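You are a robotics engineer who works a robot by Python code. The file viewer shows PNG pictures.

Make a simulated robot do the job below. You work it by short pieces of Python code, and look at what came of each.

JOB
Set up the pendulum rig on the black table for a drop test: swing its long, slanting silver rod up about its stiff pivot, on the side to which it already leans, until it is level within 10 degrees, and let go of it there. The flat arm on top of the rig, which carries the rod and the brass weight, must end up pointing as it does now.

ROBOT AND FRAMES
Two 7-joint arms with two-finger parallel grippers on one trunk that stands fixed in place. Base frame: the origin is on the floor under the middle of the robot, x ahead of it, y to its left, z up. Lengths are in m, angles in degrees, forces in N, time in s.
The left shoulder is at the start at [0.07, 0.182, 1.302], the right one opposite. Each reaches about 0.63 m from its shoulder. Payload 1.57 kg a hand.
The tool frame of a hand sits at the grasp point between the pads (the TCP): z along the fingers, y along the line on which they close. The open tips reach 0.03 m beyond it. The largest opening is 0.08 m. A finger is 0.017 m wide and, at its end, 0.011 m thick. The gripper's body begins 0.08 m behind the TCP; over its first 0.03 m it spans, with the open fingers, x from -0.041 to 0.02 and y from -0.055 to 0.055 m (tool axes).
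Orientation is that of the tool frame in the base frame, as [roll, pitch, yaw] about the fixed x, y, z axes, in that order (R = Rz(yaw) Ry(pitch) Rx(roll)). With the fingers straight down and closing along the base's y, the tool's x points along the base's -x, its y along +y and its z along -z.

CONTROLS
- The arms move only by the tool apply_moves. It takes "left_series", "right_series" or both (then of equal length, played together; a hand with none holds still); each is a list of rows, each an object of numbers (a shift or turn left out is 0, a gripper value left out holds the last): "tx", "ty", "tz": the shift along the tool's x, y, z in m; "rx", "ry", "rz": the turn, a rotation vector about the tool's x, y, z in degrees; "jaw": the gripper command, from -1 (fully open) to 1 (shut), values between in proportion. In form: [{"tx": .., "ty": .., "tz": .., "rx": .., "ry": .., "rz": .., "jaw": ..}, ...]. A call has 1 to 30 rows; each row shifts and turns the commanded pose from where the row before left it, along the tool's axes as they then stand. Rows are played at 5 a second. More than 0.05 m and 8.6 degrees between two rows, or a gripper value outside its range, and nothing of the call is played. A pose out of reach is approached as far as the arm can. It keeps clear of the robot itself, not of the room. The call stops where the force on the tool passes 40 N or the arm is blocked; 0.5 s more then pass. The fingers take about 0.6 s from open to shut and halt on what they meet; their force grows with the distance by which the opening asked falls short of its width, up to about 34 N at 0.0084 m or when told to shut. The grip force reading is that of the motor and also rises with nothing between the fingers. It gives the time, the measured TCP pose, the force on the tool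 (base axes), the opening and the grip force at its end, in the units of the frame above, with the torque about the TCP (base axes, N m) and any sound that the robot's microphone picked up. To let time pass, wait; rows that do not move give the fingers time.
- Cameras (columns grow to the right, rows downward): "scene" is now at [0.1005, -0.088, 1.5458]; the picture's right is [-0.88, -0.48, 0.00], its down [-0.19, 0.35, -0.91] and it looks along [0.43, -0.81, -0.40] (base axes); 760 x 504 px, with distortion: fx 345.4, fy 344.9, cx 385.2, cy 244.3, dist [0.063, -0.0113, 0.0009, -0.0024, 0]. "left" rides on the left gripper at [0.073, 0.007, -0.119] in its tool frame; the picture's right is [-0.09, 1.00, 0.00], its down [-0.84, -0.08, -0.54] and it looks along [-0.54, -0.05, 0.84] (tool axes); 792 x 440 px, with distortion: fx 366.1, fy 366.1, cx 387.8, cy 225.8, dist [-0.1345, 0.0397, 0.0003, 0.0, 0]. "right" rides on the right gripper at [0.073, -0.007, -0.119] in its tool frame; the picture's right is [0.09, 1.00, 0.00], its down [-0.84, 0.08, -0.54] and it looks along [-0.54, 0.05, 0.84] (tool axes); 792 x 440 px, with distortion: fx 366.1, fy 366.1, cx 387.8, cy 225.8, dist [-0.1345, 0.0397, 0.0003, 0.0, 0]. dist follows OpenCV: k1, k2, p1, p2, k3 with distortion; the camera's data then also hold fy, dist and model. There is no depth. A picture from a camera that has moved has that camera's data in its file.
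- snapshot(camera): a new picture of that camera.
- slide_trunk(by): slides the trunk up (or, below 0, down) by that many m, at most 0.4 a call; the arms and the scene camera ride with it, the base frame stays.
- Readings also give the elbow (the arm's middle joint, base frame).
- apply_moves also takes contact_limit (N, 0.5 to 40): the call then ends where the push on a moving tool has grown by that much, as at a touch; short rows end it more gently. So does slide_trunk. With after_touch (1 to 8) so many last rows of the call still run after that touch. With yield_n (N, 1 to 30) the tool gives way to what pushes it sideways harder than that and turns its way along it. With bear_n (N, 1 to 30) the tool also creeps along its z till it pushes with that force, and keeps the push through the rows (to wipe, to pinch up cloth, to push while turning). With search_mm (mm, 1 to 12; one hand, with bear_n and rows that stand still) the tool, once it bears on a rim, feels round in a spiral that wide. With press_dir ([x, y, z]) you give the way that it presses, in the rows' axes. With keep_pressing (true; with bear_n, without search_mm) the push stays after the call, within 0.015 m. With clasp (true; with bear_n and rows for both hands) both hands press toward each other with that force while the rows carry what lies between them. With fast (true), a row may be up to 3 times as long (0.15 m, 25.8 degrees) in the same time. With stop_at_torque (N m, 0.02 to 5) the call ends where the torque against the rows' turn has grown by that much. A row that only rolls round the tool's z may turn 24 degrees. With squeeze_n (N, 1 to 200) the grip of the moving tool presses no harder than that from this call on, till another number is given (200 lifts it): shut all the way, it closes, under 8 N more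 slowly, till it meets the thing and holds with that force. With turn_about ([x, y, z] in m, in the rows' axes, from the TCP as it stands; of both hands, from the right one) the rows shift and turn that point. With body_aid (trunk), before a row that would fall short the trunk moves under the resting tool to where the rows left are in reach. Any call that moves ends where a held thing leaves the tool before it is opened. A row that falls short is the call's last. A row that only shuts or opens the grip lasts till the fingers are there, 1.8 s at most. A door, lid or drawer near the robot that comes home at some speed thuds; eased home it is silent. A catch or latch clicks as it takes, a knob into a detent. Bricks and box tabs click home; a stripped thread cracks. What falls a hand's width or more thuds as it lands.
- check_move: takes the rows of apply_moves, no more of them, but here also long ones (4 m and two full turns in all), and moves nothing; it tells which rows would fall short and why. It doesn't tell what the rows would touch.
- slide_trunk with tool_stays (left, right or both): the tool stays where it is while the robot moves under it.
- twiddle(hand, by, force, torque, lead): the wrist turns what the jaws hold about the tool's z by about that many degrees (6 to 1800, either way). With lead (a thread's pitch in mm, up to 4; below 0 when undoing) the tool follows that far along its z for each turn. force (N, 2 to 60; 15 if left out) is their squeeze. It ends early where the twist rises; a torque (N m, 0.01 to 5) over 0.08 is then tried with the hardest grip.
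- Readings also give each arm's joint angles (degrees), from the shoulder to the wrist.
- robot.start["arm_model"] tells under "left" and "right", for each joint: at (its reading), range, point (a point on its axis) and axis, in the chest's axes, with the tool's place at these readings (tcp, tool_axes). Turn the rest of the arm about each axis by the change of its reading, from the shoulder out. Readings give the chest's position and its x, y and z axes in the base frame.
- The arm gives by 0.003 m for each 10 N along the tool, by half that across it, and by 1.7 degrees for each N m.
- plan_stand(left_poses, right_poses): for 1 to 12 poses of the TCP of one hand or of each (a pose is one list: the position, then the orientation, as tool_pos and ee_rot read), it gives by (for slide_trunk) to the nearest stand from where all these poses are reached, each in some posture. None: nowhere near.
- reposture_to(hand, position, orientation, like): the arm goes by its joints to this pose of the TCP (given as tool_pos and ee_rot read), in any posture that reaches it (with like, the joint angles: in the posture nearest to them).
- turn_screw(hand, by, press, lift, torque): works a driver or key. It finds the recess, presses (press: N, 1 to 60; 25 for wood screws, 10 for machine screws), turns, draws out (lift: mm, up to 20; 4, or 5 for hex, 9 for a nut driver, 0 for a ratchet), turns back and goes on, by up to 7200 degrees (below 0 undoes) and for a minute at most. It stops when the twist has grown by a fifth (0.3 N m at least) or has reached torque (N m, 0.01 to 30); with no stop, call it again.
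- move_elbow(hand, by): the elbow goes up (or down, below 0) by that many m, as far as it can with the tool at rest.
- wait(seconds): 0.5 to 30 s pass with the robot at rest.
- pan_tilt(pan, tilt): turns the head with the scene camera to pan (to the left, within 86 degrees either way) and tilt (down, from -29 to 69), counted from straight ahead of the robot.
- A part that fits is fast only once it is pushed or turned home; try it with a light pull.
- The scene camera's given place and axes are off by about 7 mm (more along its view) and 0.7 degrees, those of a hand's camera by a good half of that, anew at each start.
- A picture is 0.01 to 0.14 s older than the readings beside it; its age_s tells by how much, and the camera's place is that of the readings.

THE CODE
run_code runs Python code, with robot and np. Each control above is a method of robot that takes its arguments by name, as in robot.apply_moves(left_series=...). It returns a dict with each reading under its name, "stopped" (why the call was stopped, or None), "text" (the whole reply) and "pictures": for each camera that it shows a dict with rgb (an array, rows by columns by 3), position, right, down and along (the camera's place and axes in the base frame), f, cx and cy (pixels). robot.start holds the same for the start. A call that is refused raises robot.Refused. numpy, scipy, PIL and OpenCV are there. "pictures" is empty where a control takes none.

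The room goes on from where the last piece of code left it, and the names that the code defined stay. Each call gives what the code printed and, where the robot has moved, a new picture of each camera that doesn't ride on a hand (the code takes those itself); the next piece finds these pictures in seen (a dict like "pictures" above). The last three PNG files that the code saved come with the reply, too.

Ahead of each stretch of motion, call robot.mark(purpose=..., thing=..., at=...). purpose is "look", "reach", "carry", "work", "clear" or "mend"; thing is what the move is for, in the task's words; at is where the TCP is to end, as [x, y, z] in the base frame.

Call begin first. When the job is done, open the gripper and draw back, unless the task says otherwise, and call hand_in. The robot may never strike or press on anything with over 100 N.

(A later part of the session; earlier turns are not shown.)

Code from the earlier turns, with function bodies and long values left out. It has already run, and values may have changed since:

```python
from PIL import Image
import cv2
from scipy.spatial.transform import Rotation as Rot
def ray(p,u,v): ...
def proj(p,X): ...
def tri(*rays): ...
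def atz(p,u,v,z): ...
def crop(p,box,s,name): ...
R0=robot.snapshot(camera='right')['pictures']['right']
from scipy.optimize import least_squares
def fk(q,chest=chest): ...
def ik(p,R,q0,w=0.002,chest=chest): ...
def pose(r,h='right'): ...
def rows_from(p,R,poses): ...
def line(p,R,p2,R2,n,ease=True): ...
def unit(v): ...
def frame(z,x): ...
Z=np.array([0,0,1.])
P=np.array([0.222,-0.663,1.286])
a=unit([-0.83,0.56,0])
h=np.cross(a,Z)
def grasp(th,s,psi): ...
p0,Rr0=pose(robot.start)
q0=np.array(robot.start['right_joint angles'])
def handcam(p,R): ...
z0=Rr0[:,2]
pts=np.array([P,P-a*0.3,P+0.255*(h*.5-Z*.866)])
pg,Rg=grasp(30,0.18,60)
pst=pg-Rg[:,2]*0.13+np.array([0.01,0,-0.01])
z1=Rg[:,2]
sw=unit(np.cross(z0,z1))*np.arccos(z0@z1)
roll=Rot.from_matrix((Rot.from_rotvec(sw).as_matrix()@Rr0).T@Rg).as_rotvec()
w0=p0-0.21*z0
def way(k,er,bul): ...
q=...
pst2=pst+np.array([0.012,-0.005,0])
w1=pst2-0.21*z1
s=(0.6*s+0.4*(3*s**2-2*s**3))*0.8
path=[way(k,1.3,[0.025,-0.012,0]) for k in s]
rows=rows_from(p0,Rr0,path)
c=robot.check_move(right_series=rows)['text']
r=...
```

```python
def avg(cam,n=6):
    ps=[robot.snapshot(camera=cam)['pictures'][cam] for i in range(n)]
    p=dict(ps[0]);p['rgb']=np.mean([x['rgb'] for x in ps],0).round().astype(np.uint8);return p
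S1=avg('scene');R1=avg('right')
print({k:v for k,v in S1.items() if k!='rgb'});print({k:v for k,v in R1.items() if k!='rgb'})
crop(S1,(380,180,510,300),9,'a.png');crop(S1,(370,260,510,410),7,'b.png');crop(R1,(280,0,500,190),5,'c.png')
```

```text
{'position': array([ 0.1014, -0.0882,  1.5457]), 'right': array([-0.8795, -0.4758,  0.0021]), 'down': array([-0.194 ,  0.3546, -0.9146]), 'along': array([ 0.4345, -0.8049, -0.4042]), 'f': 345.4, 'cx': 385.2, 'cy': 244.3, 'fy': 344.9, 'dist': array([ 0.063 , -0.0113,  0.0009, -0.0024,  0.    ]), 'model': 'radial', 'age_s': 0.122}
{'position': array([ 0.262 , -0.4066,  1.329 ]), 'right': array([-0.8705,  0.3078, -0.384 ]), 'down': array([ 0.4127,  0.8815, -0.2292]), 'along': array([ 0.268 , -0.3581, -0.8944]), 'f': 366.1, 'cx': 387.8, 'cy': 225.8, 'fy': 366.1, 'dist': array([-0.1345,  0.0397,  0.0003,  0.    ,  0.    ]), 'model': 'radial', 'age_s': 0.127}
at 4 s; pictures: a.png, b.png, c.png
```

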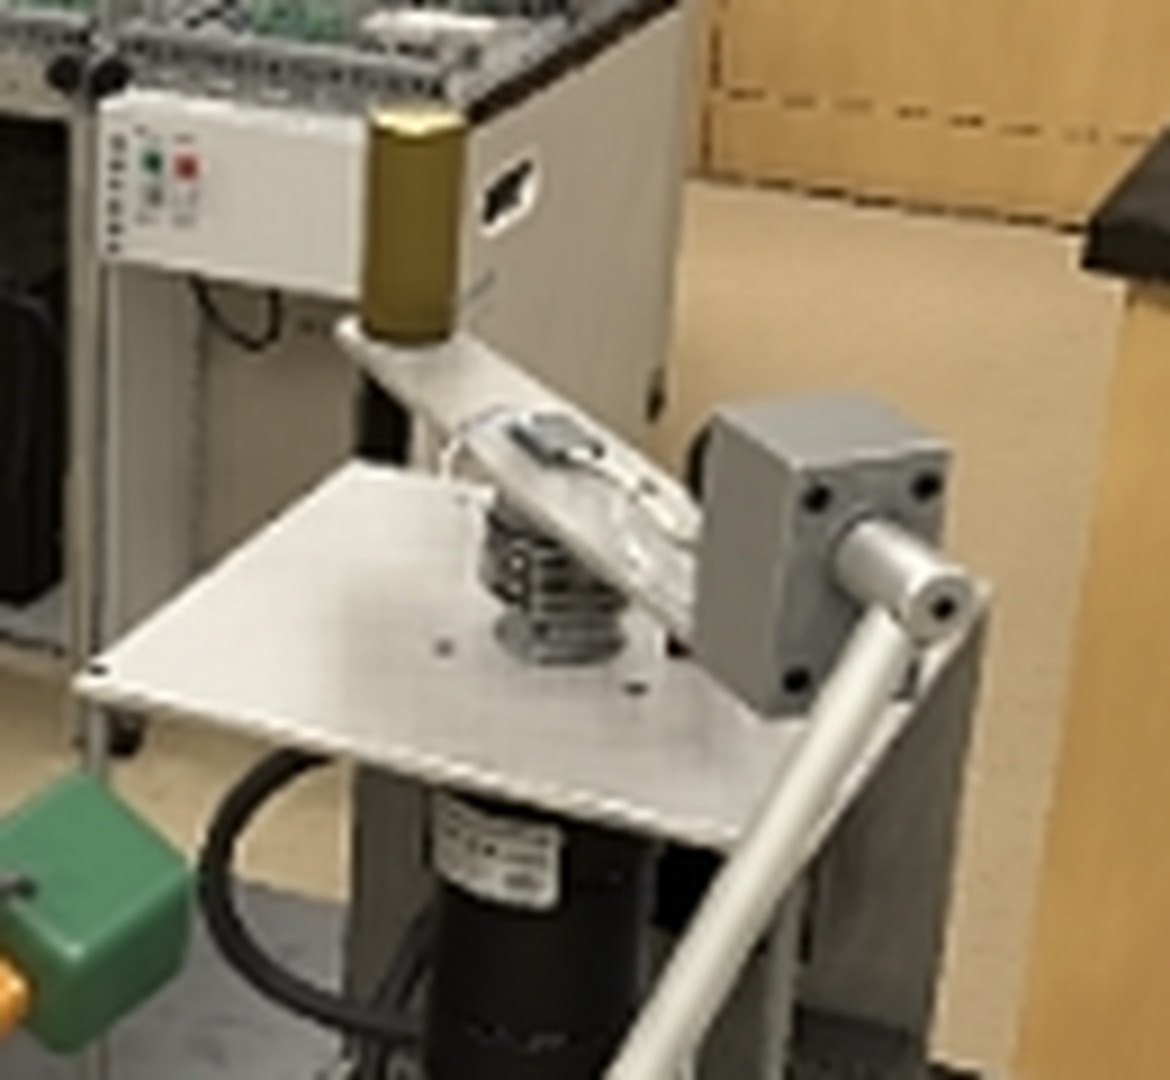

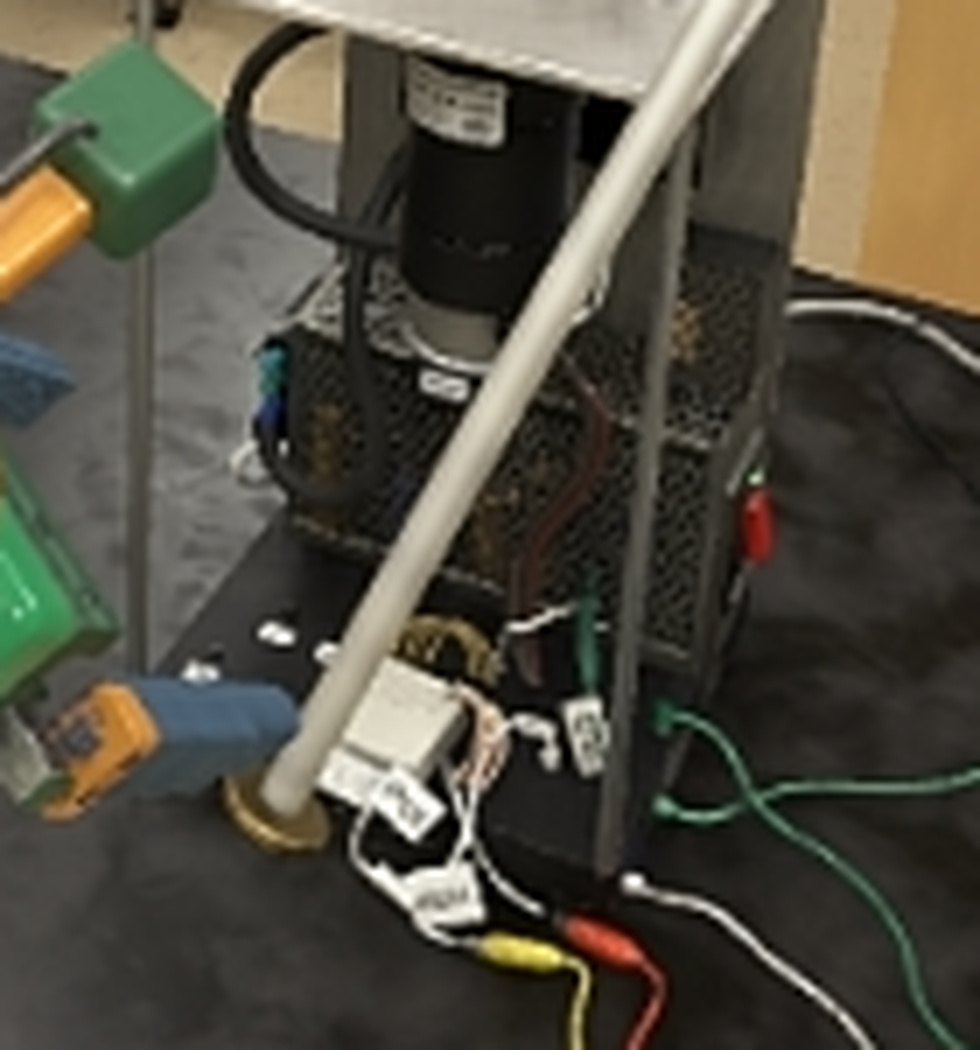

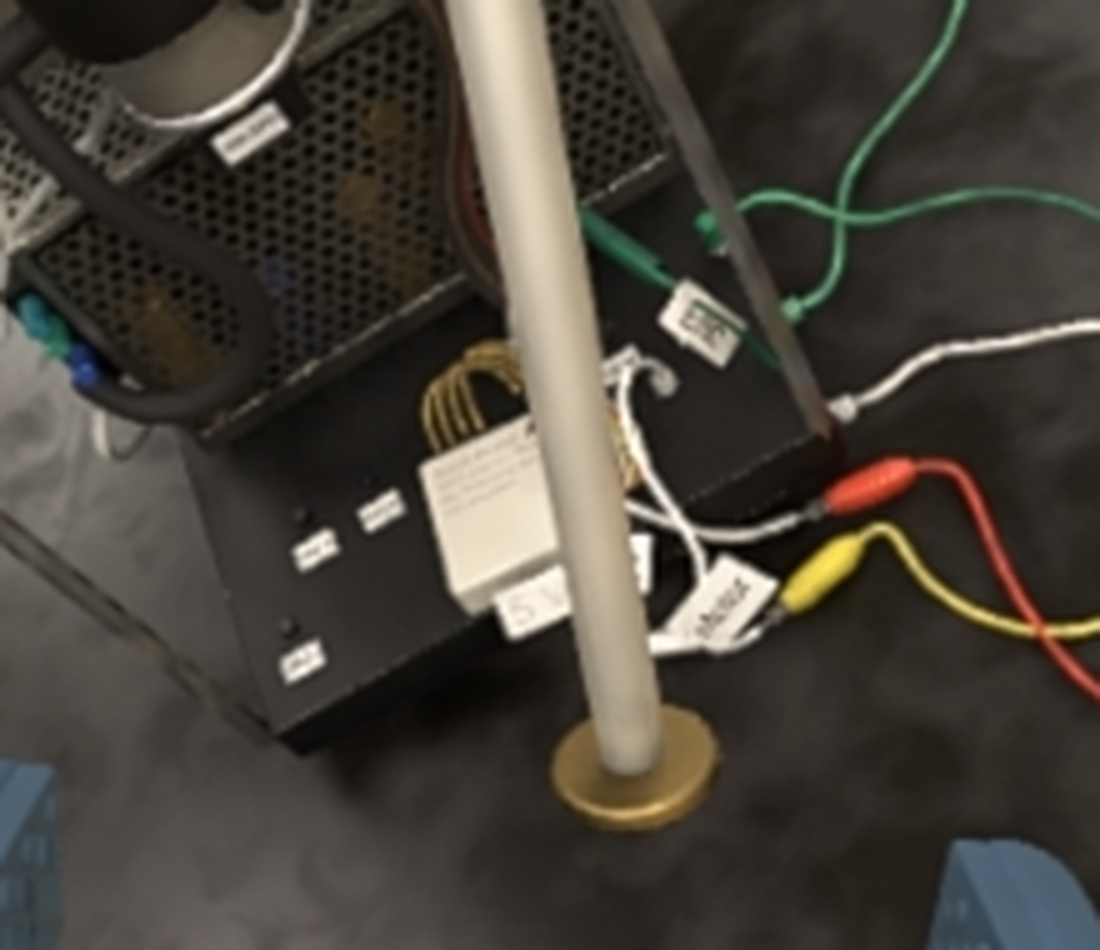

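```python
def cp(o,s): return lambda X,Y:(o[0]+(X+.5)/s-.5,o[1]+(Y+.5)/s-.5)
c0=cp((0,0),4);c1=cp((280,0),5);cs=cp((370,260),7);ct=cp((380,180),9)
F={'disc':((668,369),(635,758),(277,803)),'l1':((525,514),(303,662),(203,671)),'l2':((447,477),(317,549),(277,632)),
'enc':((154,424),(251,134),(444,384)),'wp':((456,104),(843,408),(633,883)),'red':((518,112),(868,485),(602,940)),'yel':((572,172),(820,575),(520,953)),'E':((367,178),(700,323),(587,735)),'gp':((366,101),(790,310),(664,805))}
for k,(A,B,C) in F.items():
    ra,rb,rc=ray(R0,*c0(*A)),ray(R1,*c1(*B)),ray(S1,*cs(*C))
    X,e=tri(ra,rb,rc);print(k,X,np.round(e,4),tri(ra,rb)[0],tri(rb,rc)[0])
# horizontal edge directions in the head picture
def hdir(A,B):
    d=atz(S1,*ct(*B),1.25)-atz(S1,*ct(*A),1.25);return np.degrees(np.arctan2(d[1],d[0]))
print('arm near edge',hdir((345,330),(690,625)),'far edge',hdir((470,340),(690,490)),'block side',hdir((715,412),(795,468)),hdir((868,396),(950,450)),'block front',hdir((795,468),(950,450)),'hub',hdir((868,553),(941,607)))
print('plate front',hdir((75,682),(740,835)),'plate side',hdir((355,463),(75,682)))
from scipy.ndimage import map_coordinates,gaussian_filter
def edges(p,A,B,wA,wB,n=40):
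    g=gaussian_filter(p['rgb'].astype(float).mean(2),0.5)
    A=np.array(A);B=np.array(B);d=unit(B-A);nn=np.array([-d[1],d[0]]);out=[[],[]]
    for k in np.linspace(0,1,n):
        c=A+(B-A)*k;w=wA+(wB-wA)*k
        for j,sg in enumerate((-1,1)):
            t=np.arange(w-2,w+2,0.05);pts=c+np.outer(t*sg,nn)
            v=map_coordinates(g,[pts[:,1],pts[:,0]],order=3,mode='nearest');gr=-np.gradient(v,t);i=gr.argmax()
            if 2<i<len(t)-3 and gr[i]>12: out[j].append(pts[i])
    return [np.array(o) for o in out]
E0=edges(R0,c0(10,283),c0(630,365),7.4,5);E1=edges(R1,c1(497,10),c1(622,700),9.6,7);ES=edges(S1,ct(880,640),cs(298,765),3.8,3.7,60)
import matplotlib;matplotlib.use('Agg');import matplotlib.pyplot as plt
fig,ax=plt.subplots(1,3,figsize=(18,8))
for x,p,E,b in zip(ax,(R0,R1,S1),(E0,E1,ES),((0,200,160,0),(320,460,180,0),(390,500,390,220))):
    x.imshow(p['rgb']);[x.plot(*e.T,'r.',ms=3) for e in E];x.axis(b)
plt.tight_layout();plt.savefig('a.png');plt.close()
```

```text
disc [ 0.3111 -0.5912  1.0158] [0.0055 0.0036 0.0048] [ 0.3197 -0.6232  0.9638] [ 0.315  -0.5956  1.012 ]
l1 [ 0.4045 -0.7325  0.9154] [0.0056 0.0041 0.0037] [ 0.3919 -0.7101  0.9462] [ 0.4159 -0.7522  0.8952]
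l2 [ 0.3892 -0.7656  0.9155] [0.0057 0.0046 0.0041] [ 0.3808 -0.7497  0.9364] [ 0.4006 -0.7882  0.8937]
enc [ 0.3281 -0.7583  1.0544] [0.0052 0.0043 0.0034] [ 0.327  -0.7594  1.055 ] [ 0.3328 -0.7663  1.0489]
wp [ 0.2381 -0.7319  0.8964] [0.0054 0.0046 0.0047] [ 0.2365 -0.7491  0.875 ] [ 0.2408 -0.7357  0.8937]
red [ 0.2414 -0.7121  0.887 ] [0.0057 0.0043 0.0051] [ 0.2399 -0.7349  0.8556] [ 0.2443 -0.7148  0.8852]
yel [ 0.2642 -0.6949  0.8849] [0.0057 0.0039 0.0052] [ 0.2646 -0.7223  0.8445] [ 0.2673 -0.6975  0.883 ]
E [ 0.2621 -0.7447  0.9403] [0.0055 0.0049 0.0047] [ 0.2612 -0.7577  0.9268] [ 0.2652 -0.7496  0.9367]
gp [ 0.2381 -0.7661  0.9022] [0.0055 0.0052 0.0045] [ 0.2366 -0.7795  0.8877] [ 0.241  -0.7716  0.8981]
arm near edge 135.0450281479626 far edge 138.4149029147932 block side 135.55446119612293 134.42094849346694 block front -134.94870945728314 hub 134.66007394052636
plate front -179.39970260846508 plate side 89.19860976560064
Traceback (most recent call last):
  File "code8", line 25, in <module>
    import matplotlib;matplotlib.use('Agg');import matplotlib.pyplot as plt
    ^^^^^^^^^^^^^^^^^
ModuleNotFoundError: No module named 'matplotlib'
at 4 s; pictures: none, as the robot has not moved
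```

```python
from PIL import ImageDraw
def draw(p,box,s,pts=(),lines=(),name=None):
    im=Image.fromarray(p['rgb']).crop(box);im=im.resize((im.width*s,im.height*s),Image.LANCZOS);d=ImageDraw.Draw(im)
    f=lambda q:((q[0]-box[0]+.5)*s-.5,(q[1]-box[1]+.5)*s-.5)
    for q in pts:
        x,y=f(q);d.ellipse((x-2,y-2,x+2,y+2),fill='red')
    for l in lines: d.line([f(q) for q in l],fill='cyan',width=1)
    if name: im.save(name)
    return im
def corr(p,e):
    M=np.array([p['right'],p['down'],p['along']]).T
    U,_,V=np.linalg.svd(M);M=U@V
    M2=M@Rot.from_rotvec(e[3:]).as_matrix()
    return dict(p,position=p['position']+M@e[:3],right=M2[:,0],down=M2[:,1],along=M2[:,2])
def rays(p,uv):
    K=np.array([[p['f'],0,p['cx']],[0,p['fy'],p['cy']],[0,0,1]])
    x=cv2.undistortPointsIter(np.array(uv,float).reshape(-1,1,2),K,np.array(p['dist'],float),None,None,(3,100,1e-9))[:,0]
    d=np.c_[x,np.ones(len(x))]@np.array([p['right'],p['down'],p['along']]);return d/np.linalg.norm(d,axis=1)[:,None]
def cylres(p,E,P,r,rad):
    out=[]
    for e in E:
        d=rays(p,e);n=np.cross(d,r);n/=np.linalg.norm(n,axis=1)[:,None]
        dist=np.abs(n@(P-p['position']));w=P-p['position']
        t=(d@w-(d@r)*(w@r))/(1-(d@r)**2)
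        out.append((dist-rad)/t*p['f'])
    return np.concatenate(out)
keys=[k for k in F if k!='disc']
X0=np.array([tri(ray(R0,*c0(*F[k][0])),ray(R1,*c1(*F[k][1])),ray(S1,*cs(*F[k][2])))[0] for k in keys])
def model(x):
    P=x[12:15];yaw,th,L,rad,hub=x[15:20]
    a=np.array([np.cos(yaw),np.sin(yaw),0]);h=np.cross(a,Z);r=h*np.sin(th)-Z*np.cos(th)
    return P,a,h,r,L,rad,hub
def res(x,parts=False):
    eh,es=x[:6],x[6:12];A,B,C=corr(R0,eh),corr(R1,eh),corr(S1,es)
    P,a,h,r,L,rad,hub=model(x);X=x[20:].reshape(-1,3);o={}
    o['prior']=np.r_[eh[:3]/0.003,eh[3:]/np.radians(.3),es[:3]/[.005,.005,.008],es[3:]/np.radians(.5)]
    XX=np.vstack([P+L*r,X]);kk=['disc']+keys
    o['pts']=np.concatenate([(proj(cam,XX)-np.array([cf(*F[k][i]) for k in kk])).ravel()/0.6 for i,(cam,cf) in enumerate(((A,c0),(B,c1),(C,cs)))])
    o['cyl']=np.concatenate([cylres(cam,E,P,r,rad)/1.0 for cam,E in ((A,E0),(B,E1),(C,ES))])
    o['hub']=(proj(C,P+hub*a)[0]-ct(941,607))/0.3
    def hd(A_,B_):
        d=atz(C,*ct(*B_),1.25)-atz(C,*ct(*A_),1.25);return np.arctan2(d[1],d[0])
    o['yaw']=np.array([(hd((345,330),(690,625))-x[15])/np.radians(.7),(hd((715,412),(795,468))-x[15])/np.radians(2),(hd((795,468),(950,450))+1.5*np.pi-x[15])/np.radians(1.5)])
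    o['tab']=np.array([(X[keys.index('l1'),2]-X[keys.index('l2'),2])/0.001,(X[keys.index('red'),2]-X[keys.index('yel'),2])/0.002])
    return o if parts else np.concatenate(list(o.values()))
x0=np.r_[np.zeros(12),0.22,-0.68,1.28,np.radians(135),np.radians(25),0.29,0.0065,0.012,X0.ravel()]
sol=least_squares(res,x0,x_scale=0.01,loss='soft_l1');x=sol.x
cov=np.linalg.inv(sol.jac.T@sol.jac);sd=np.sqrt(np.diag(cov))
print('hand',x[:3],np.degrees(x[3:6]),'scene',x[6:9],np.degrees(x[9:12]))
print('P',x[12:15],sd[12:15],'yaw,th',np.degrees(x[15:17]),np.degrees(sd[15:17]),'L,rad,hub',x[17:20])
for k,v in res(x,True).items(): print(k,np.sqrt(np.mean(v**2)))
print(x[20:].reshape(-1,3))
P,a,h,r_,L,rad,hub=model(x);eh,es=x[:6],x[6:12]
ims=[draw(p,b,s,np.vstack(E),[proj(corr(p,e),[P+t*r_ for t in np.linspace(0,L,20)])]) for p,b,s,E,e in ((R0,(0,40,200,130),5,E0,eh),(R1,(350,0,440,180),5,E1,eh),(S1,(390,220,500,390),6,ES,es))]
for im,n in zip(ims,'abc'): im.save(n+'.png')
```

```text
hand [0.0012 0.0052 0.0002] [-0.2591  0.1719 -0.0083] scene [ 0.0014 -0.      0.0013] [-0.1277 -0.1786 -0.3393]
P [ 0.2214 -0.6759  1.2906] [0.0022 0.0057 0.0038] yaw,th [135.6285  25.6364] [0.6536 0.3703] L,rad,hub [0.2983 0.0065 0.0089]
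prior 0.6487115256538158
pts 0.2530526311178638
cyl 0.3672514194984137
hub 2.9507755399656766e-09
yaw 0.1628510443723954
tab 0.03887396567441392
[[ 0.4075 -0.7289  0.9138]
 [ 0.3923 -0.7624  0.9138]
 [ 0.3349 -0.769   1.0415]
 [ 0.2403 -0.7238  0.9013]
 [ 0.2435 -0.7042  0.892 ]
 [ 0.2657 -0.6858  0.8919]
 [ 0.2644 -0.7395  0.9416]
 [ 0.2407 -0.7592  0.9053]]
at 4 s; pictures: a.png, b.png, c.png
```

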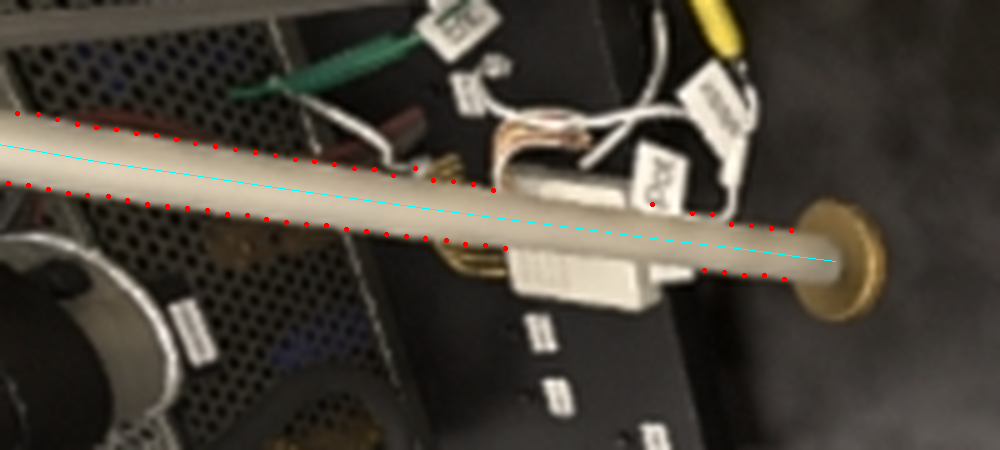

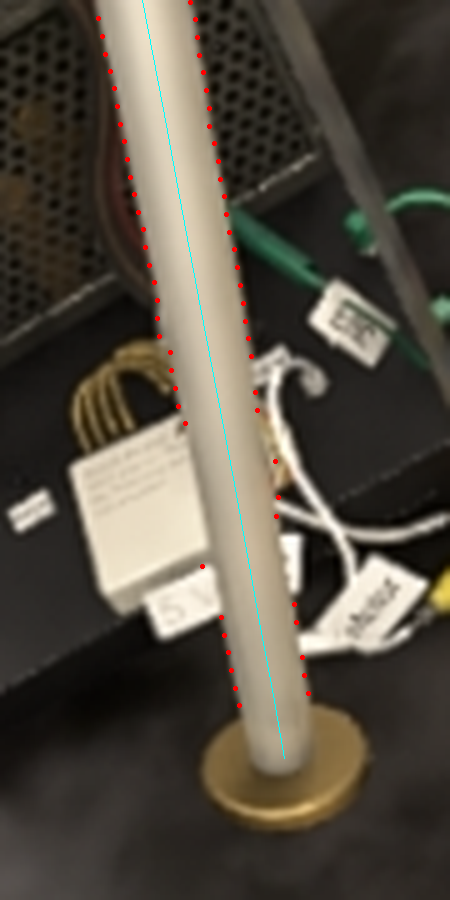

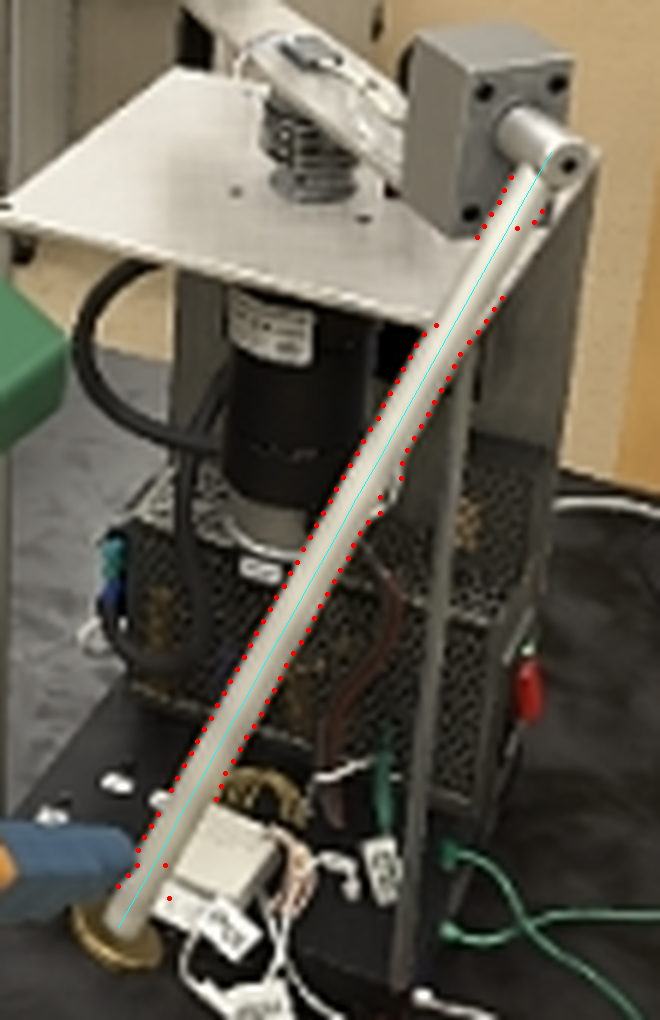

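```python
th0=np.degrees(x[16]);SC=corr(S1,es)
def onplane(p,uv,X,n):
    o,d=ray(p,*uv);return o+d*((X-o)@n)/(d@n)
for nm,uv in (('coupling',ct(560,640)),('brass top',ct(417,120)),('brass foot',ct(408,325))):
    X=onplane(SC,uv,P,h);print(nm,X,(X-P)@a)
p1,Rr1=pose(r);q1=np.array(r['right_joint angles'])
fing=np.array([[sx*0.0085,sy*yy,zz] for sx in(-1,1) for sy in(-1,1) for yy in(0.04,0.052) for zz in(0.03,0,-0.03,-0.06)]+[[0.073,0,-0.119],[0,0,-0.08]])
def clear(p,R,th):
    rr=h*np.sin(np.radians(th))-Z*np.cos(np.radians(th));W=fing@R.T+p-P;t=np.clip(W@rr,0,L)
    return np.linalg.norm(W-np.outer(t,rr),axis=1).min()-rad
for psi in (10,20,30,40):
    s_=0.19
    pg,Rg=grasp(th0,s_,psi);pre=pg-Rg[:,2]*0.07
    pe,Re=grasp(90,s_,psi)
    app=line(p1,Rr1,pre,Rg,8)
    path=app+[(pg,Rg)]+[grasp(t,s_,psi) for t in np.linspace(th0,90,7)[1:]]+[(pe-Re[:,2]*d,Re) for d in (0.05,0.1)]
    q=q1.copy();print('psi',psi,'clear',min(clear(*pp,th0) for pp in app))
    for pp,RR in path:
        q,e=ik(pp,RR,q);J=fk(q)[2];print(pp,q.round(0),round(e,3),J[3].round(2),proj(SC,J[[3,5]]).round(0).tolist())
    print(robot.check_move(right_series=rows_from(p1,Rr1,path))['text'])
```

```text
, 425.0], [485.0, 463.0]]
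[ 0.2373 -0.5611  1.1246] [ 74.  23. 132. 113.  24. -92.  91.] 0.0 [ 0.25 -0.28  1.23] [[340.0, 433.0], [499.0, 468.0]]
[ 0.2789 -0.6171  1.1193] [ 74.  28. 128.  91.  21. -75.  87.] 0.0 [ 0.24 -0.3   1.24] [[358.0, 420.0], [476.0, 419.0]]
[ 0.3002 -0.5953  1.1376] [ 84.  23. 126. 100.  15. -75.  95.] 0.0 [ 0.26 -0.28  1.27] [[333.0, 401.0], [459.0, 410.0]]
[ 0.3187 -0.5764  1.1613] [ 95.  19. 124. 108.   9. -75. 103.] 0.0 [ 0.27 -0.27  1.31] [[314.0, 378.0], [446.0, 398.0]]
[ 0.3339 -0.5609  1.1894] [105.  16. 121. 113.   2. -73. 110.] 0.0 [ 0.27 -0.26  1.34] [[301.0, 351.0], [435.0, 381.0]]
[ 0.3451 -0.5495  1.2211] [116.  13. 119. 117.  -6. -70. 118.] 0.0 [ 0.26 -0.25  1.38] [[297.0, 321.0], [429.0, 360.0]]
[ 0.352  -0.5424  1.2552] [127.  11. 116. 119. -14. -65. 126.] 0.0 [ 0.25 -0.24  1.42] [[305.0, 290.0], [428.0, 335.0]]
[ 0.3543 -0.54    1.2906] [138.   9. 114. 118. -23. -59. 136.] 0.0 [ 0.22 -0.24  1.45] [[329.0, 257.0], [433.0, 308.0]]
[ 0.3191 -0.5056  1.2993] [144.   3. 109. 133. -27. -66. 133.] 0.0 [ 0.21 -0.22  1.47] [[322.0, 247.0], [455.0, 329.0]]
[ 0.2839 -0.4712  1.308 ] [106.  -3.  80. 144. -30. -96. 172.] 0.075 [ 0.28 -0.19  1.37] [[219.0, 383.0], [486.0, 346.0]]
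right hand would fall short: row 17 (row 17: joint 4 at its end (1 is at the shoulder); short by 0.01 m and 0.0 degrees; the last pose is in reach with the trunk moved by -0.05 m; with body_aid the robot looks for a place from which the rows are in reach)
psi 20 clear 0.050057073008970714
[ 0.2937 -0.4671  1.1987] [129. -19. 125. 121.  11.   5.  91.] 0.0 [ 0.24 -0.13  1.43] [[108.0, 416.0], [319.0, 340.0]]
[ 0.2876 -0.4786  1.1897] [125. -17. 125. 126.  11.  -7.  90.] 0.0 [ 0.25 -0.13  1.42] [[122.0, 413.0], [337.0, 359.0]]
[ 0.2804 -0.4924  1.179 ] [119. -14. 125. 129.  11. -22.  90.] 0.0 [ 0.27 -0.15  1.4 ] [[146.0, 410.0], [359.0, 382.0]]
[ 0.2725 -0.5073  1.1673] [112.  -9. 124. 131.  12. -37.  91.] 0.0 [ 0.28 -0.17  1.37] [[178.0, 410.0], [383.0, 404.0]]
[ 0.2646 -0.5223  1.1557] [102.  -3. 124. 131.  15. -52.  91.] 0.0 [ 0.29 -0.19  1.34] [[214.0, 416.0], [408.0, 423.0]]
[ 0.2573 -0.536   1.145 ] [ 93.   3. 125. 128.  19. -63.  92.] 0.0 [ 0.29 -0.21  1.3 ] [[246.0, 426.0], [431.0, 438.0]]
[ 0.2513 -0.5476  1.136 ] [ 86.   8. 126. 124.  22. -71.  92.] 0.0 [ 0.28 -0.23  1.27] [[273.0, 436.0], [450.0, 449.0]]
[ 0.247  -0.5557  1.1297] [ 80.  11. 127. 120.  25. -75.  91.] 0.0 [ 0.28 -0.24  1.25] [[292.0, 443.0], [462.0, 456.0]]
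[ 0.2789 -0.6171  1.1193] [ 78.  20. 124.  96.  22. -60.  88.] 0.0 [ 0.26 -0.27  1.25] [[327.0, 424.0], [452.0, 410.0]]
[ 0.3002 -0.5953  1.1376] [ 90.  16. 123. 104.  13. -61.  95.] 0.0 [ 0.27 -0.26  1.29] [[306.0, 398.0], [437.0, 397.0]]
[ 0.3187 -0.5764  1.1613] [102.  14. 121. 110.   4. -60. 102.] 0.0 [ 0.28 -0.25  1.33] [[292.0, 366.0], [426.0, 380.0]]
[ 0.3339 -0.5609  1.1894] [114.  12. 120. 114.  -5. -57. 109.] 0.0 [ 0.27 -0.24  1.38] [[289.0, 331.0], [419.0, 359.0]]
[ 0.3451 -0.5495  1.2211] [127.  10. 119. 116. -15. -52. 116.] 0.0 [ 0.25 -0.24  1.42] [[302.0, 292.0], [417.0, 334.0]]
[ 0.352  -0.5424  1.2552] [140.  10. 118. 116. -26. -45. 124.] 0.0 [ 0.21 -0.24  1.46] [[339.0, 251.0], [421.0, 306.0]]
[ 0.3543 -0.54    1.2906] [154.  12. 118. 113. -37. -37. 133.] 0.0 [ 0.17 -0.25  1.49] [[409.0, 215.0], [432.0, 276.0]]
[ 0.3207 -0.5072  1.3077] [163.   3. 114. 126. -41. -38. 132.] 0.0 [ 0.14 -0.21  1.51] [[440.0, 200.0], [453.0, 283.0]]
[ 0.2871 -0.4743  1.3248] [170.  -7. 109. 137. -50. -39. 136.] 0.0 [ 0.12 -0.18  1.52] [[494.0, 215.0], [482.0, 294.0]]
every row is in reach
psi 30 clear 0.05005707300897072
[ 0.2946 -0.4668  1.1991] [129. -19. 125. 120.  11.   7.  91.] 0.0 [ 0.24 -0.13  1.42] [[107.0, 418.0], [316.0, 337.0]]
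[ 0.2898 -0.4779  1.1907] [125. -18. 125. 123.  11.  -2.  91.] 0.0 [ 0.25 -0.13  1.41] [[117.0, 419.0], [329.0, 353.0]]
[ 0.284  -0.4912  1.1806] [119. -16. 124. 126.  12. -13.  91.] 0.0 [ 0.26 -0.14  1.4 ] [[133.0, 422.0], [346.0, 371.0]]
[ 0.2778 -0.5056  1.1697] [112. -13. 123. 127.  13. -24.  91.] 0.0 [ 0.28 -0.15  1.37] [[156.0, 428.0], [364.0, 389.0]]
[ 0.2716 -0.5199  1.1588] [104.  -9. 122. 127.  16. -35.  91.] 0.0 [ 0.29 -0.17  1.34] [[181.0, 435.0], [382.0, 406.0]]
[ 0.2658 -0.5332  1.1488] [ 97.  -5. 122. 126.  19. -44.  91.] 0.0 [ 0.29 -0.18  1.32] [[207.0, 445.0], [400.0, 420.0]]
[ 0.261  -0.5443  1.1404] [ 90.  -2. 122. 123.  22. -50.  91.] 0.0 [ 0.29 -0.19  1.29] [[229.0, 455.0], [414.0, 430.0]]
[ 0.2576 -0.5521  1.1345] [ 85.   1. 123. 121.  25. -54.  91.] 0.0 [ 0.29 -0.2   1.27] [[245.0, 462.0], [424.0, 437.0]]
[ 0.2789 -0.6171  1.1193] [ 81.  14. 120.  97.  23. -44.  88.] 0.0 [ 0.27 -0.25  1.26] [[302.0, 431.0], [427.0, 398.0]]
[ 0.3002 -0.5953  1.1376] [ 95.  12. 121. 104.  12. -44.  94.] 0.0 [ 0.28 -0.24  1.31] [[284.0, 392.0], [414.0, 381.0]]
[ 0.3187 -0.5764  1.1613] [110.  11. 122. 109.   1. -42.  98.] 0.0 [ 0.27 -0.24  1.36] [[282.0, 347.0], [405.0, 360.0]]
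[ 0.3339 -0.5609  1.1894] [125.  11. 123. 111.  -9. -37. 102.] 0.0 [ 0.25 -0.24  1.41] [[299.0, 298.0], [402.0, 335.0]]
[ 0.3451 -0.5495  1.2211] [141.  13. 124. 111. -18. -29. 106.] 0.0 [ 0.21 -0.25  1.46] [[349.0, 250.0], [404.0, 306.0]]
[ 0.352  -0.5424  1.2552] [158.  17. 126. 109. -26. -19. 108.] 0.0 [ 0.16 -0.26  1.49] [[439.0, 211.0], [412.0, 274.0]]
[ 0.3543 -0.54    1.2906] [170.  20. 127. 105. -56.  -9. 137.] 0.0 [ 0.12 -0.27  1.5 ] [[528.0, 198.0], [428.0, 242.0]]
[ 0.3233 -0.5098  1.3156] [170.   4. 118. 115. -78. -19. 164.] 0.0 [ 0.12 -0.22  1.51] [[513.0, 189.0], [447.0, 236.0]]
[ 0.2924 -0.4795  1.3406] [170.  -9. 109. 124. -85. -29. 172.] 0.05 [ 0.12 -0.17  1.52] [[489.0, 225.0], [475.0, 235.0]]
right hand would fall short: row 17 (row 17: joint 1, 7 at its end (1 is at the shoulder); short by 0.021 m and 0.0 degrees; another posture of the arm reaches the last pose; with body_aid the robot looks for a place from which the rows are in reach)
psi 40 clear 0.05005707300897066
[ 0.2956 -0.4667  1.1994] [128. -19. 125. 119.  11.   9.  91.] 0.0 [ 0.25 -0.13  1.42] [[107.0, 419.0], [313.0, 334.0]]
[ 0.2921 -0.4776  1.1916] [124. -18. 124. 120.  11.   3.  91.] 0.0 [ 0.25 -0.13  1.41] [[115.0, 423.0], [322.0, 347.0]]
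[ 0.2879 -0.4907  1.1821] [119. -17. 123. 121.  12.  -5.  91.] 0.0 [ 0.27 -0.14  1.39] [[126.0, 431.0], [334.0, 360.0]]
[ 0.2835 -0.5048  1.1719] [112. -15. 121. 121.  13. -12.  92.] 0.0 [ 0.28 -0.14  1.37] [[142.0, 441.0], [346.0, 374.0]]
[ 0.279  -0.5189  1.1617] [105. -13. 120. 121.  15. -18.  92.] 0.0 [ 0.28 -0.15  1.35] [[160.0, 454.0], [358.0, 387.0]]
[ 0.2748 -0.532   1.1522] [ 98. -11. 119. 119.  18. -24.  92.] 0.0 [ 0.29 -0.16  1.32] [[178.0, 467.0], [370.0, 399.0]]
[ 0.2714 -0.5429  1.1443] [ 92.  -9. 118. 118.  21. -28.  92.] 0.0 [ 0.29 -0.17  1.3 ] [[195.0, 479.0], [380.0, 407.0]]
[ 0.2689 -0.5506  1.1388] [ 87.  -7. 117. 116.  23. -30.  92.] 0.0 [ 0.29 -0.17  1.28] [[207.0, 487.0], [387.0, 413.0]]
[ 0.2789 -0.6171  1.1193] [ 81.   9. 115.  94.  22. -24.  90.] 0.0 [ 0.28 -0.23  1.26] [[283.0, 442.0], [403.0, 383.0]]
[ 0.3002 -0.5953  1.1376] [ 99.   8. 120. 100.  11. -25.  92.] 0.0 [ 0.28 -0.23  1.32] [[270.0, 388.0], [392.0, 363.0]]
[ 0.3187 -0.5764  1.1613] [116.  10. 123. 103.   2. -22.  92.] 0.0 [ 0.27 -0.24  1.38] [[280.0, 331.0], [385.0, 338.0]]
[ 0.3339 -0.5609  1.1894] [132.  12. 126. 105.  -4. -16.  91.] 0.0 [ 0.23 -0.24  1.43] [[319.0, 275.0], [384.0, 309.0]]
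[ 0.3451 -0.5495  1.2211] [148.  16. 129. 103.  -9.  -7.  90.] 0.0 [ 0.19 -0.26  1.47] [[386.0, 231.0], [389.0, 277.0]]
[ 0.352  -0.5424  1.2552] [162.  20. 131.  99. -10.   4.  88.] 0.0 [ 0.15 -0.27  1.49] [[471.0, 207.0], [402.0, 244.0]]
[ 0.3543 -0.54    1.2906] [170.  22. 130.  93.  11.  15.  69.] 0.0 [ 0.12 -0.28  1.49] [[528.0, 201.0], [421.0, 210.0]]
[ 0.3269 -0.5133  1.3228] [170.   7. 120. 100.  41.  24.  45.] 0.0 [ 0.12 -0.23  1.51] [[517.0, 189.0], [438.0, 190.0]]
[ 0.2995 -0.4865  1.3549] [170.  -5. 111. 105.  48.  35.  40.] 0.0 [ 0.12 -0.18  1.52] [[500.0, 206.0], [461.0, 164.0]]
every row is in reach
at 4 s; pictures: scene
```

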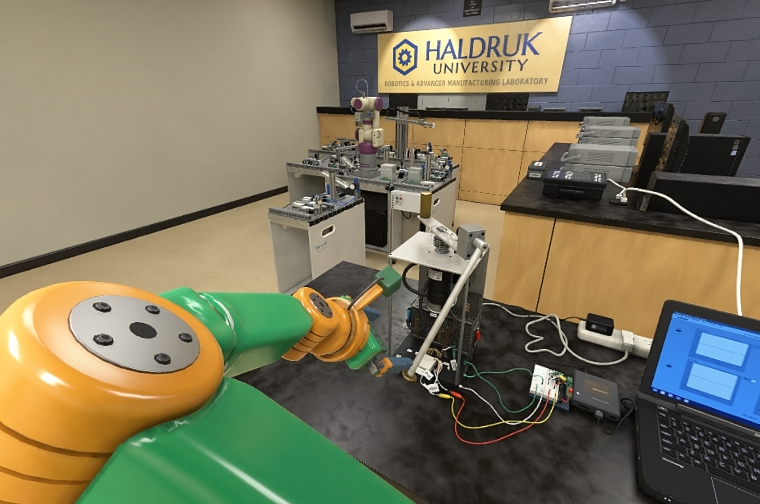

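```python
psi=10;s_=0.19
pg,Rg=grasp(th0,s_,psi);pre=pg-Rg[:,2]*0.07
app=line(p1,Rr1,pre,Rg,11)
rows=rows_from(p1,Rr1,app)
print(min(clear(*pp,th0) for pp in app),max(np.linalg.norm([k['rx'],k['ry'],k['rz']]) for k in rows))
c=robot.check_move(right_series=rows)['text'];print(c)
if 'every row' in c:
    robot.mark(purpose='reach',thing='silver rod',at=[float(v) for v in pg])
    r=robot.apply_moves(right_series=rows);print(r['text'])
    R2=avg('right');S2=avg('scene')
    draw(R2,(0,0,792,440),2,lines=[proj(corr(R2,eh),[P+t*r_ for t in np.linspace(0.1,L,20)])],name='r.png')
```

```text
0.049611285728441465 6.033425950456071
every row is in reach
t: 7.5
left_tool_pos: [0.3369, 0.1813, 1.3652]
left_ee_rot: [180.0, -0.1, 180.0]
left_wrist_force: [0.6, -0.1, -0.3]
left_ft_torque: [0.01, 0.0, 0.0]
left_gripper_width: 0.08
left_gripper_force: 0.1
left_joint angles: [151.2, 27.0, -121.0, 64.1, -43.1, 115.1, -147.3]
left_elbow: [0.1806, 0.2645, 1.4755]
right_tool_pos: [0.2355, -0.5608, 1.125]
right_ee_rot: [-100.0, -64.7, -134.9]
right_wrist_force: [-0.3, 0.1, 0.3]
right_ft_torque: [-0.01, -0.01, 0.0]
right_gripper_width: 0.0798
right_gripper_force: 0.0
right_joint angles: [71.3, 20.0, 130.2, 114.2, 26.9, -91.1, 93.9]
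right_elbow: [0.2541, -0.2723, 1.2247]
right joints allow a turn about the tool's z of: [150.0, -360.0]
trunk travel left (down, up): [-0.94, 0.0]
chest position: [0.0026, -0.0011, 1.3015]
chest axes: [[1.0, 0.0, -0.0019], [0.0, 1.0, 0.001], [0.0019, -0.001, 1.0]]
head pan, tilt: [-61.6, 23.8]
at 8 s; pictures: scene, r.png
```

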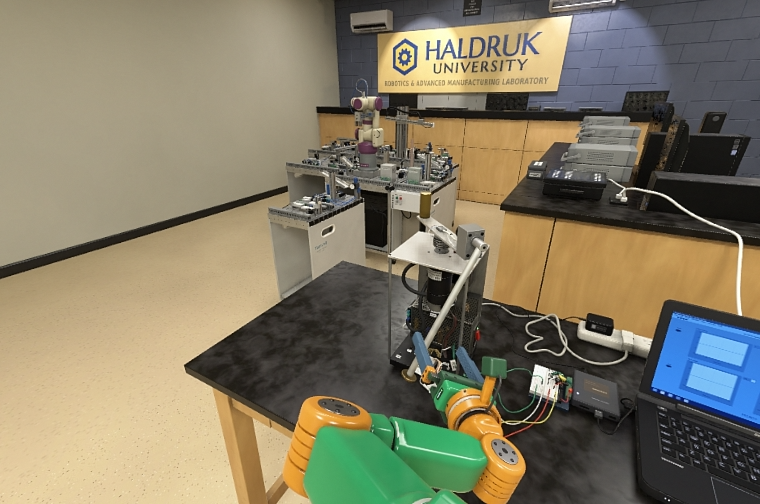

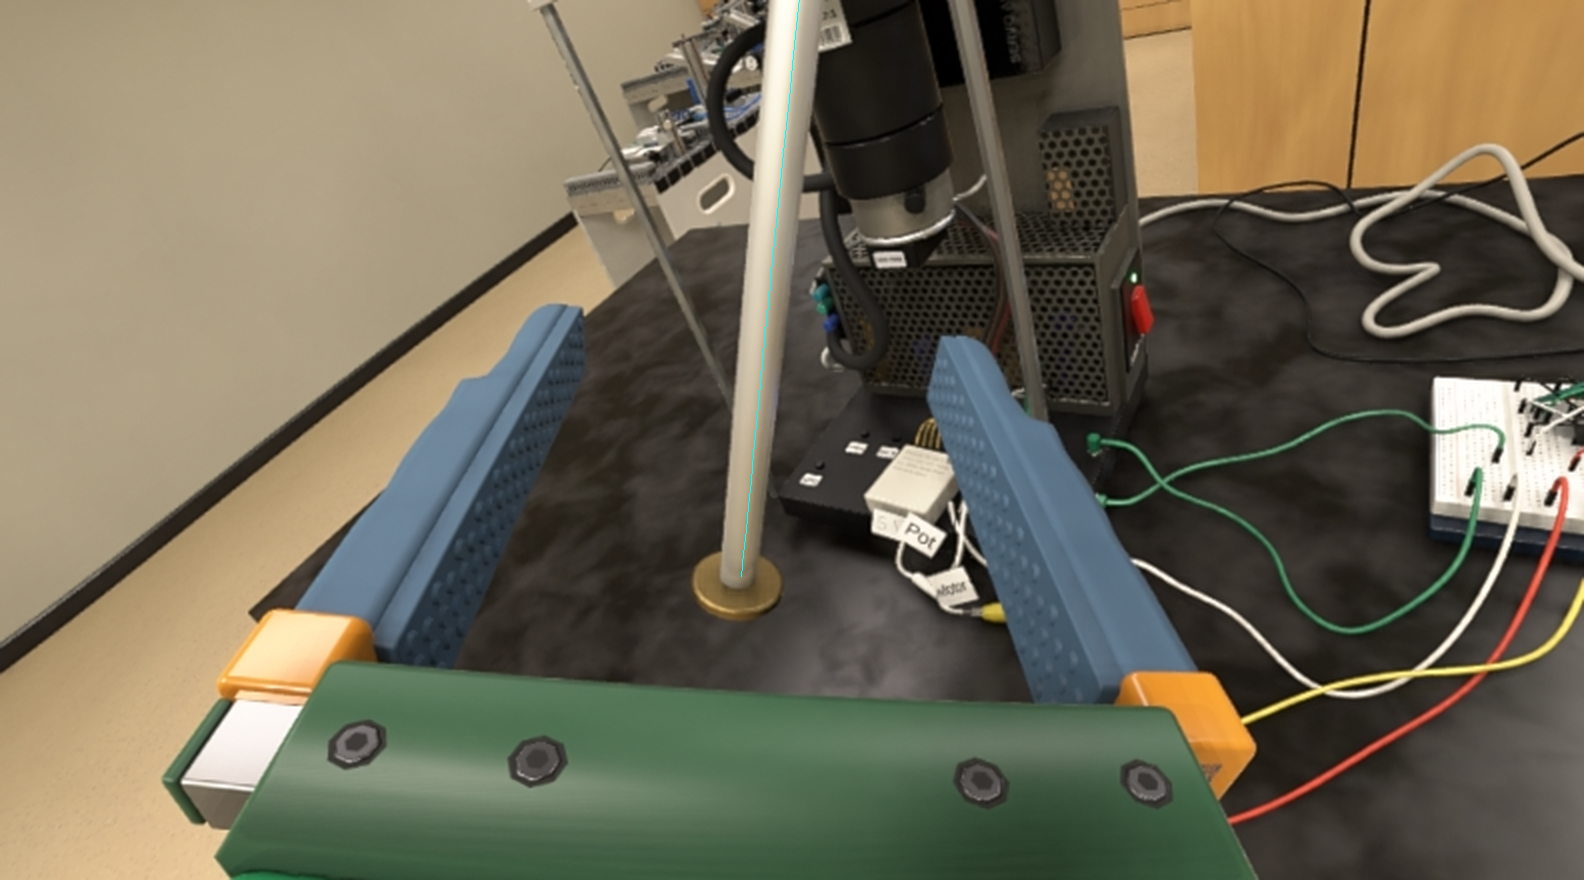

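```python
c2=cp((0,0),2)
E2=edges(R2,c2(793,6),c2(741,540),12.5,9.5)
F2={'disc':(737,581),'l1':(811,480),'l2':(856,448),'enc':(890,260),'gp':(1101,499)}
def res2(x,parts=False):
    o=res(x,True);D=corr(R2,x[:6]);P,a,h,r,L,rad,hub=model(x)
    XX=dict(zip(['disc']+keys,np.vstack([P+L*r,x[20:].reshape(-1,3)])))
    o['p2']=np.concatenate([(proj(D,XX[k])[0]-c2(*v))/0.7 for k,v in F2.items()])
    o['c2']=cylres(D,E2,P,r,rad)
    return o if parts else np.concatenate(list(o.values()))
sol=least_squares(res2,x,x_scale=0.01,loss='soft_l1');x2=sol.x
sd=np.sqrt(np.diag(np.linalg.inv(sol.jac.T@sol.jac)))
print('hand',x2[:3],np.degrees(x2[3:6]),'scene',x2[6:9],np.degrees(x2[9:12]))
print('P',x2[12:15],sd[12:15],'yaw,th',np.degrees(x2[15:17]),np.degrees(sd[15:17]),'L,rad,hub',x2[17:20])
for k,v in res2(x2,True).items(): print(k,np.sqrt(np.mean(v**2)))
P,a,h,r_,L,rad,hub=model(x2);eh,es=x2[:6],x2[6:12];th0=np.degrees(x2[16])
p2,Rr2=pose(r)
print('rod in tool frame',Rr2.T@(P+s_*r_-p2),Rr2.T@r_)
D=corr(R2,eh)
print('tips',proj(D,[p2+Rr2@np.array([xx,yy,0.03]) for xx in (0.005,-0.005) for yy in (-.04,.04)]))
for nm,uv in (('coupling',ct(560,640)),('brass top',ct(417,120)),('brass foot',ct(408,325))):
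    X=onplane(corr(S1,es),uv,P,h);print(nm,X,(X-P)@a)
draw(R2,(250,0,520,320),4,np.vstack(E2),lines=[proj(D,[P+t*r_ for t in np.linspace(0.1,L,20)])],name='r.png')
```

```text
hand [ 0.0015  0.0041 -0.0008] [-0.4715  0.2764  0.1837] scene [0.0048 0.0029 0.0024] [ 0.019  -0.3787 -0.2283]
P [ 0.2202 -0.6746  1.2894] [0.0021 0.0011 0.0025] yaw,th [135.873   25.9731] [0.4673 0.229 ] L,rad,hub [0.2968 0.0064 0.0087]
prior 0.8161294057084244
pts 0.4419343511069871
cyl 0.37170155053440795
hub 1.9220900100719364e-09
yaw 0.3390111051067687
tab 0.06581218279008888
p2 0.5145780577676349
c2 0.3939450005634658
rod in tool frame [-0.0023 -0.0019  0.0691] [-0.9999 -0.0105 -0.0079]
tips [[298.4117 155.685 ]
 [474.6469 170.4781]
 [299.1298 175.8512]
 [470.1367 189.7527]]
coupling [ 0.3286 -0.7797  1.2112] -0.15098224407539532
brass top [ 0.4041 -0.853   1.3186] -0.25623267464987765
brass foot [ 0.4032 -0.8521  1.2609] -0.25499419184357436
at 8 s; pictures: r.png
```

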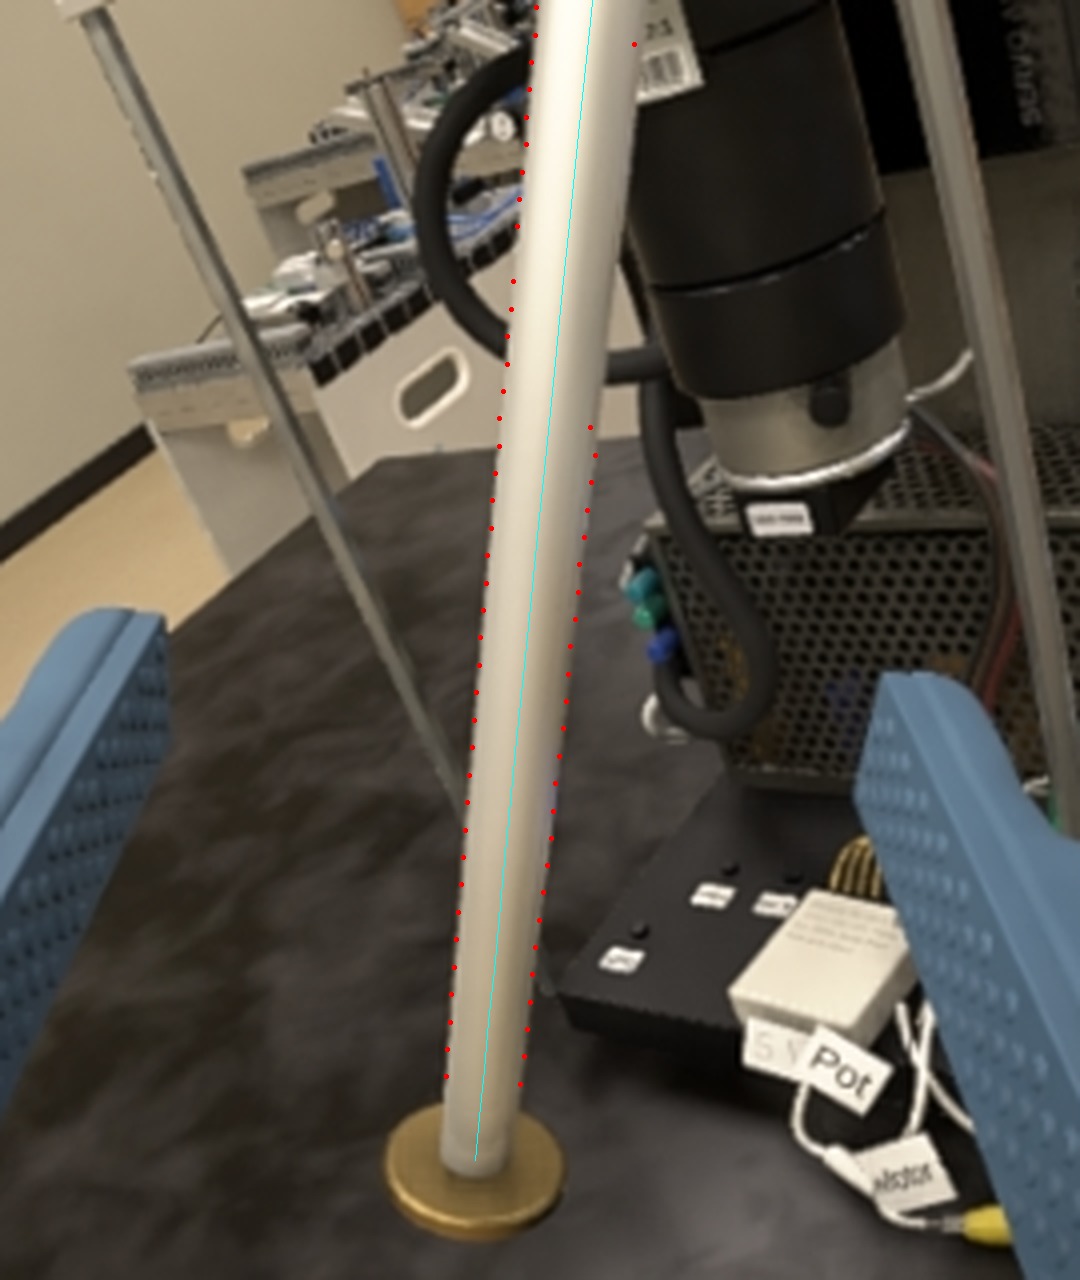

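```python
c4=cp((250,0),4)
SY=[(c4(164,616),c4(884,675)),(c2(356,744),c2(1146,783)),(c2(537,761),c2(982,783))]
def res3(y,parts=False):
    x=y[:len(x2)];g=y[len(x2):len(x2)+9].reshape(3,3);pe=y[len(x2)+9:].reshape(3,6)
    global R0,R1,R2
    keep=R0,R1,R2
    D=corr(R2,x[:6])
    R0,R1,R2=[corr(c,e) for c,e in zip(keep,pe)]
    try: o=res2(x,True)
    finally: R0,R1,R2=keep
    o['pose']=(pe/np.array([.001]*3+[np.radians(.15)]*3)).ravel()
    o['sym']=np.concatenate([(proj(D,[p2+Rr2@(gi*[1,-1,1]),p2+Rr2@gi])-np.array(sy)).ravel()/0.7 for gi,sy in zip(g,SY)])
    o['g']=np.array([(g[0,1]-0.0399)/0.0005,(g[0,2]-0.03)/0.001,(g[1,0]-0.02)/0.003,(g[2,0]-g[1,0])/0.001])
    return o if parts else np.concatenate(list(o.values()))
y0=np.r_[x2,0.005,0.04,0.03,0.02,0.04,-0.09,0.02,0.022,-0.09,np.zeros(18)]
sol=least_squares(res3,y0,x_scale=0.01,loss='soft_l1');y=sol.x;x3=y[:len(x2)]
print('hand',x3[:3],np.degrees(x3[3:6]),'scene',x3[6:9],np.degrees(x3[9:12]))
print('P',x3[12:15],'yaw,th',np.degrees(x3[15:17]),'L,rad,hub',x3[17:20]);print(y[len(x2):len(x2)+9].reshape(3,3));pe=y[len(x2)+9:].reshape(3,6);print(pe[:,:3],np.degrees(pe[:,3:]))
for k,v in res3(y,True).items(): print(k,round(np.sqrt(np.mean(v**2)),2),end='; ')
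P,a,h,r_,L,rad,hub=model(x3);eh,es=x3[:6],x3[6:12];th0=np.degrees(x3[16])
# rod as the last view sees it, in the tool frame
A_,B_=corr(corr(R2,pe[2]),eh),corr(R2,eh)
MA,MB=[np.array([c['right'],c['down'],c['along']]).T for c in (A_,B_)]
G=B_['position']+MB@MA.T@(P+s_*r_-A_['position']);rG=MB@MA.T@r_
print('\nrod in tool frame',Rr2.T@(G-p2),Rr2.T@rG,'shift',G-(P+s_*r_))
```

```text
hand [ 0.004   0.0043 -0.002 ] [-0.3505  0.3499  0.2893] scene [ 0.0048  0.0021 -0.0017] [-0.041  -0.2309 -0.1962]
P [ 0.2179 -0.6771  1.289 ] yaw,th [135.8991  25.9885] L,rad,hub [0.2994 0.0065 0.0087]
[[ 0.0067  0.0407  0.0295]
 [ 0.0195  0.0325 -0.09  ]
 [ 0.0198  0.0178 -0.0902]]
[[-0.0006 -0.0005 -0.0003]
 [-0.0013  0.0005 -0.    ]
 [ 0.      0.0005 -0.0003]] [[ 0.0145 -0.1757 -0.0799]
 [-0.0166 -0.0299  0.0315]
 [-0.0567  0.0769  0.0118]]
prior 0.89; pts 0.3; cyl 0.38; hub 0.0; yaw 0.44; tab 0.07; p2 0.29; c2 0.39; pose 0.53; sym 0.27; g 0.89; 
rod in tool frame [-0.0008  0.0009  0.0704] [-0.9999 -0.0113 -0.0072] shift [ 0.0005 -0.0004  0.0005]
at 8 s; pictures: none, as the robot has not moved
```

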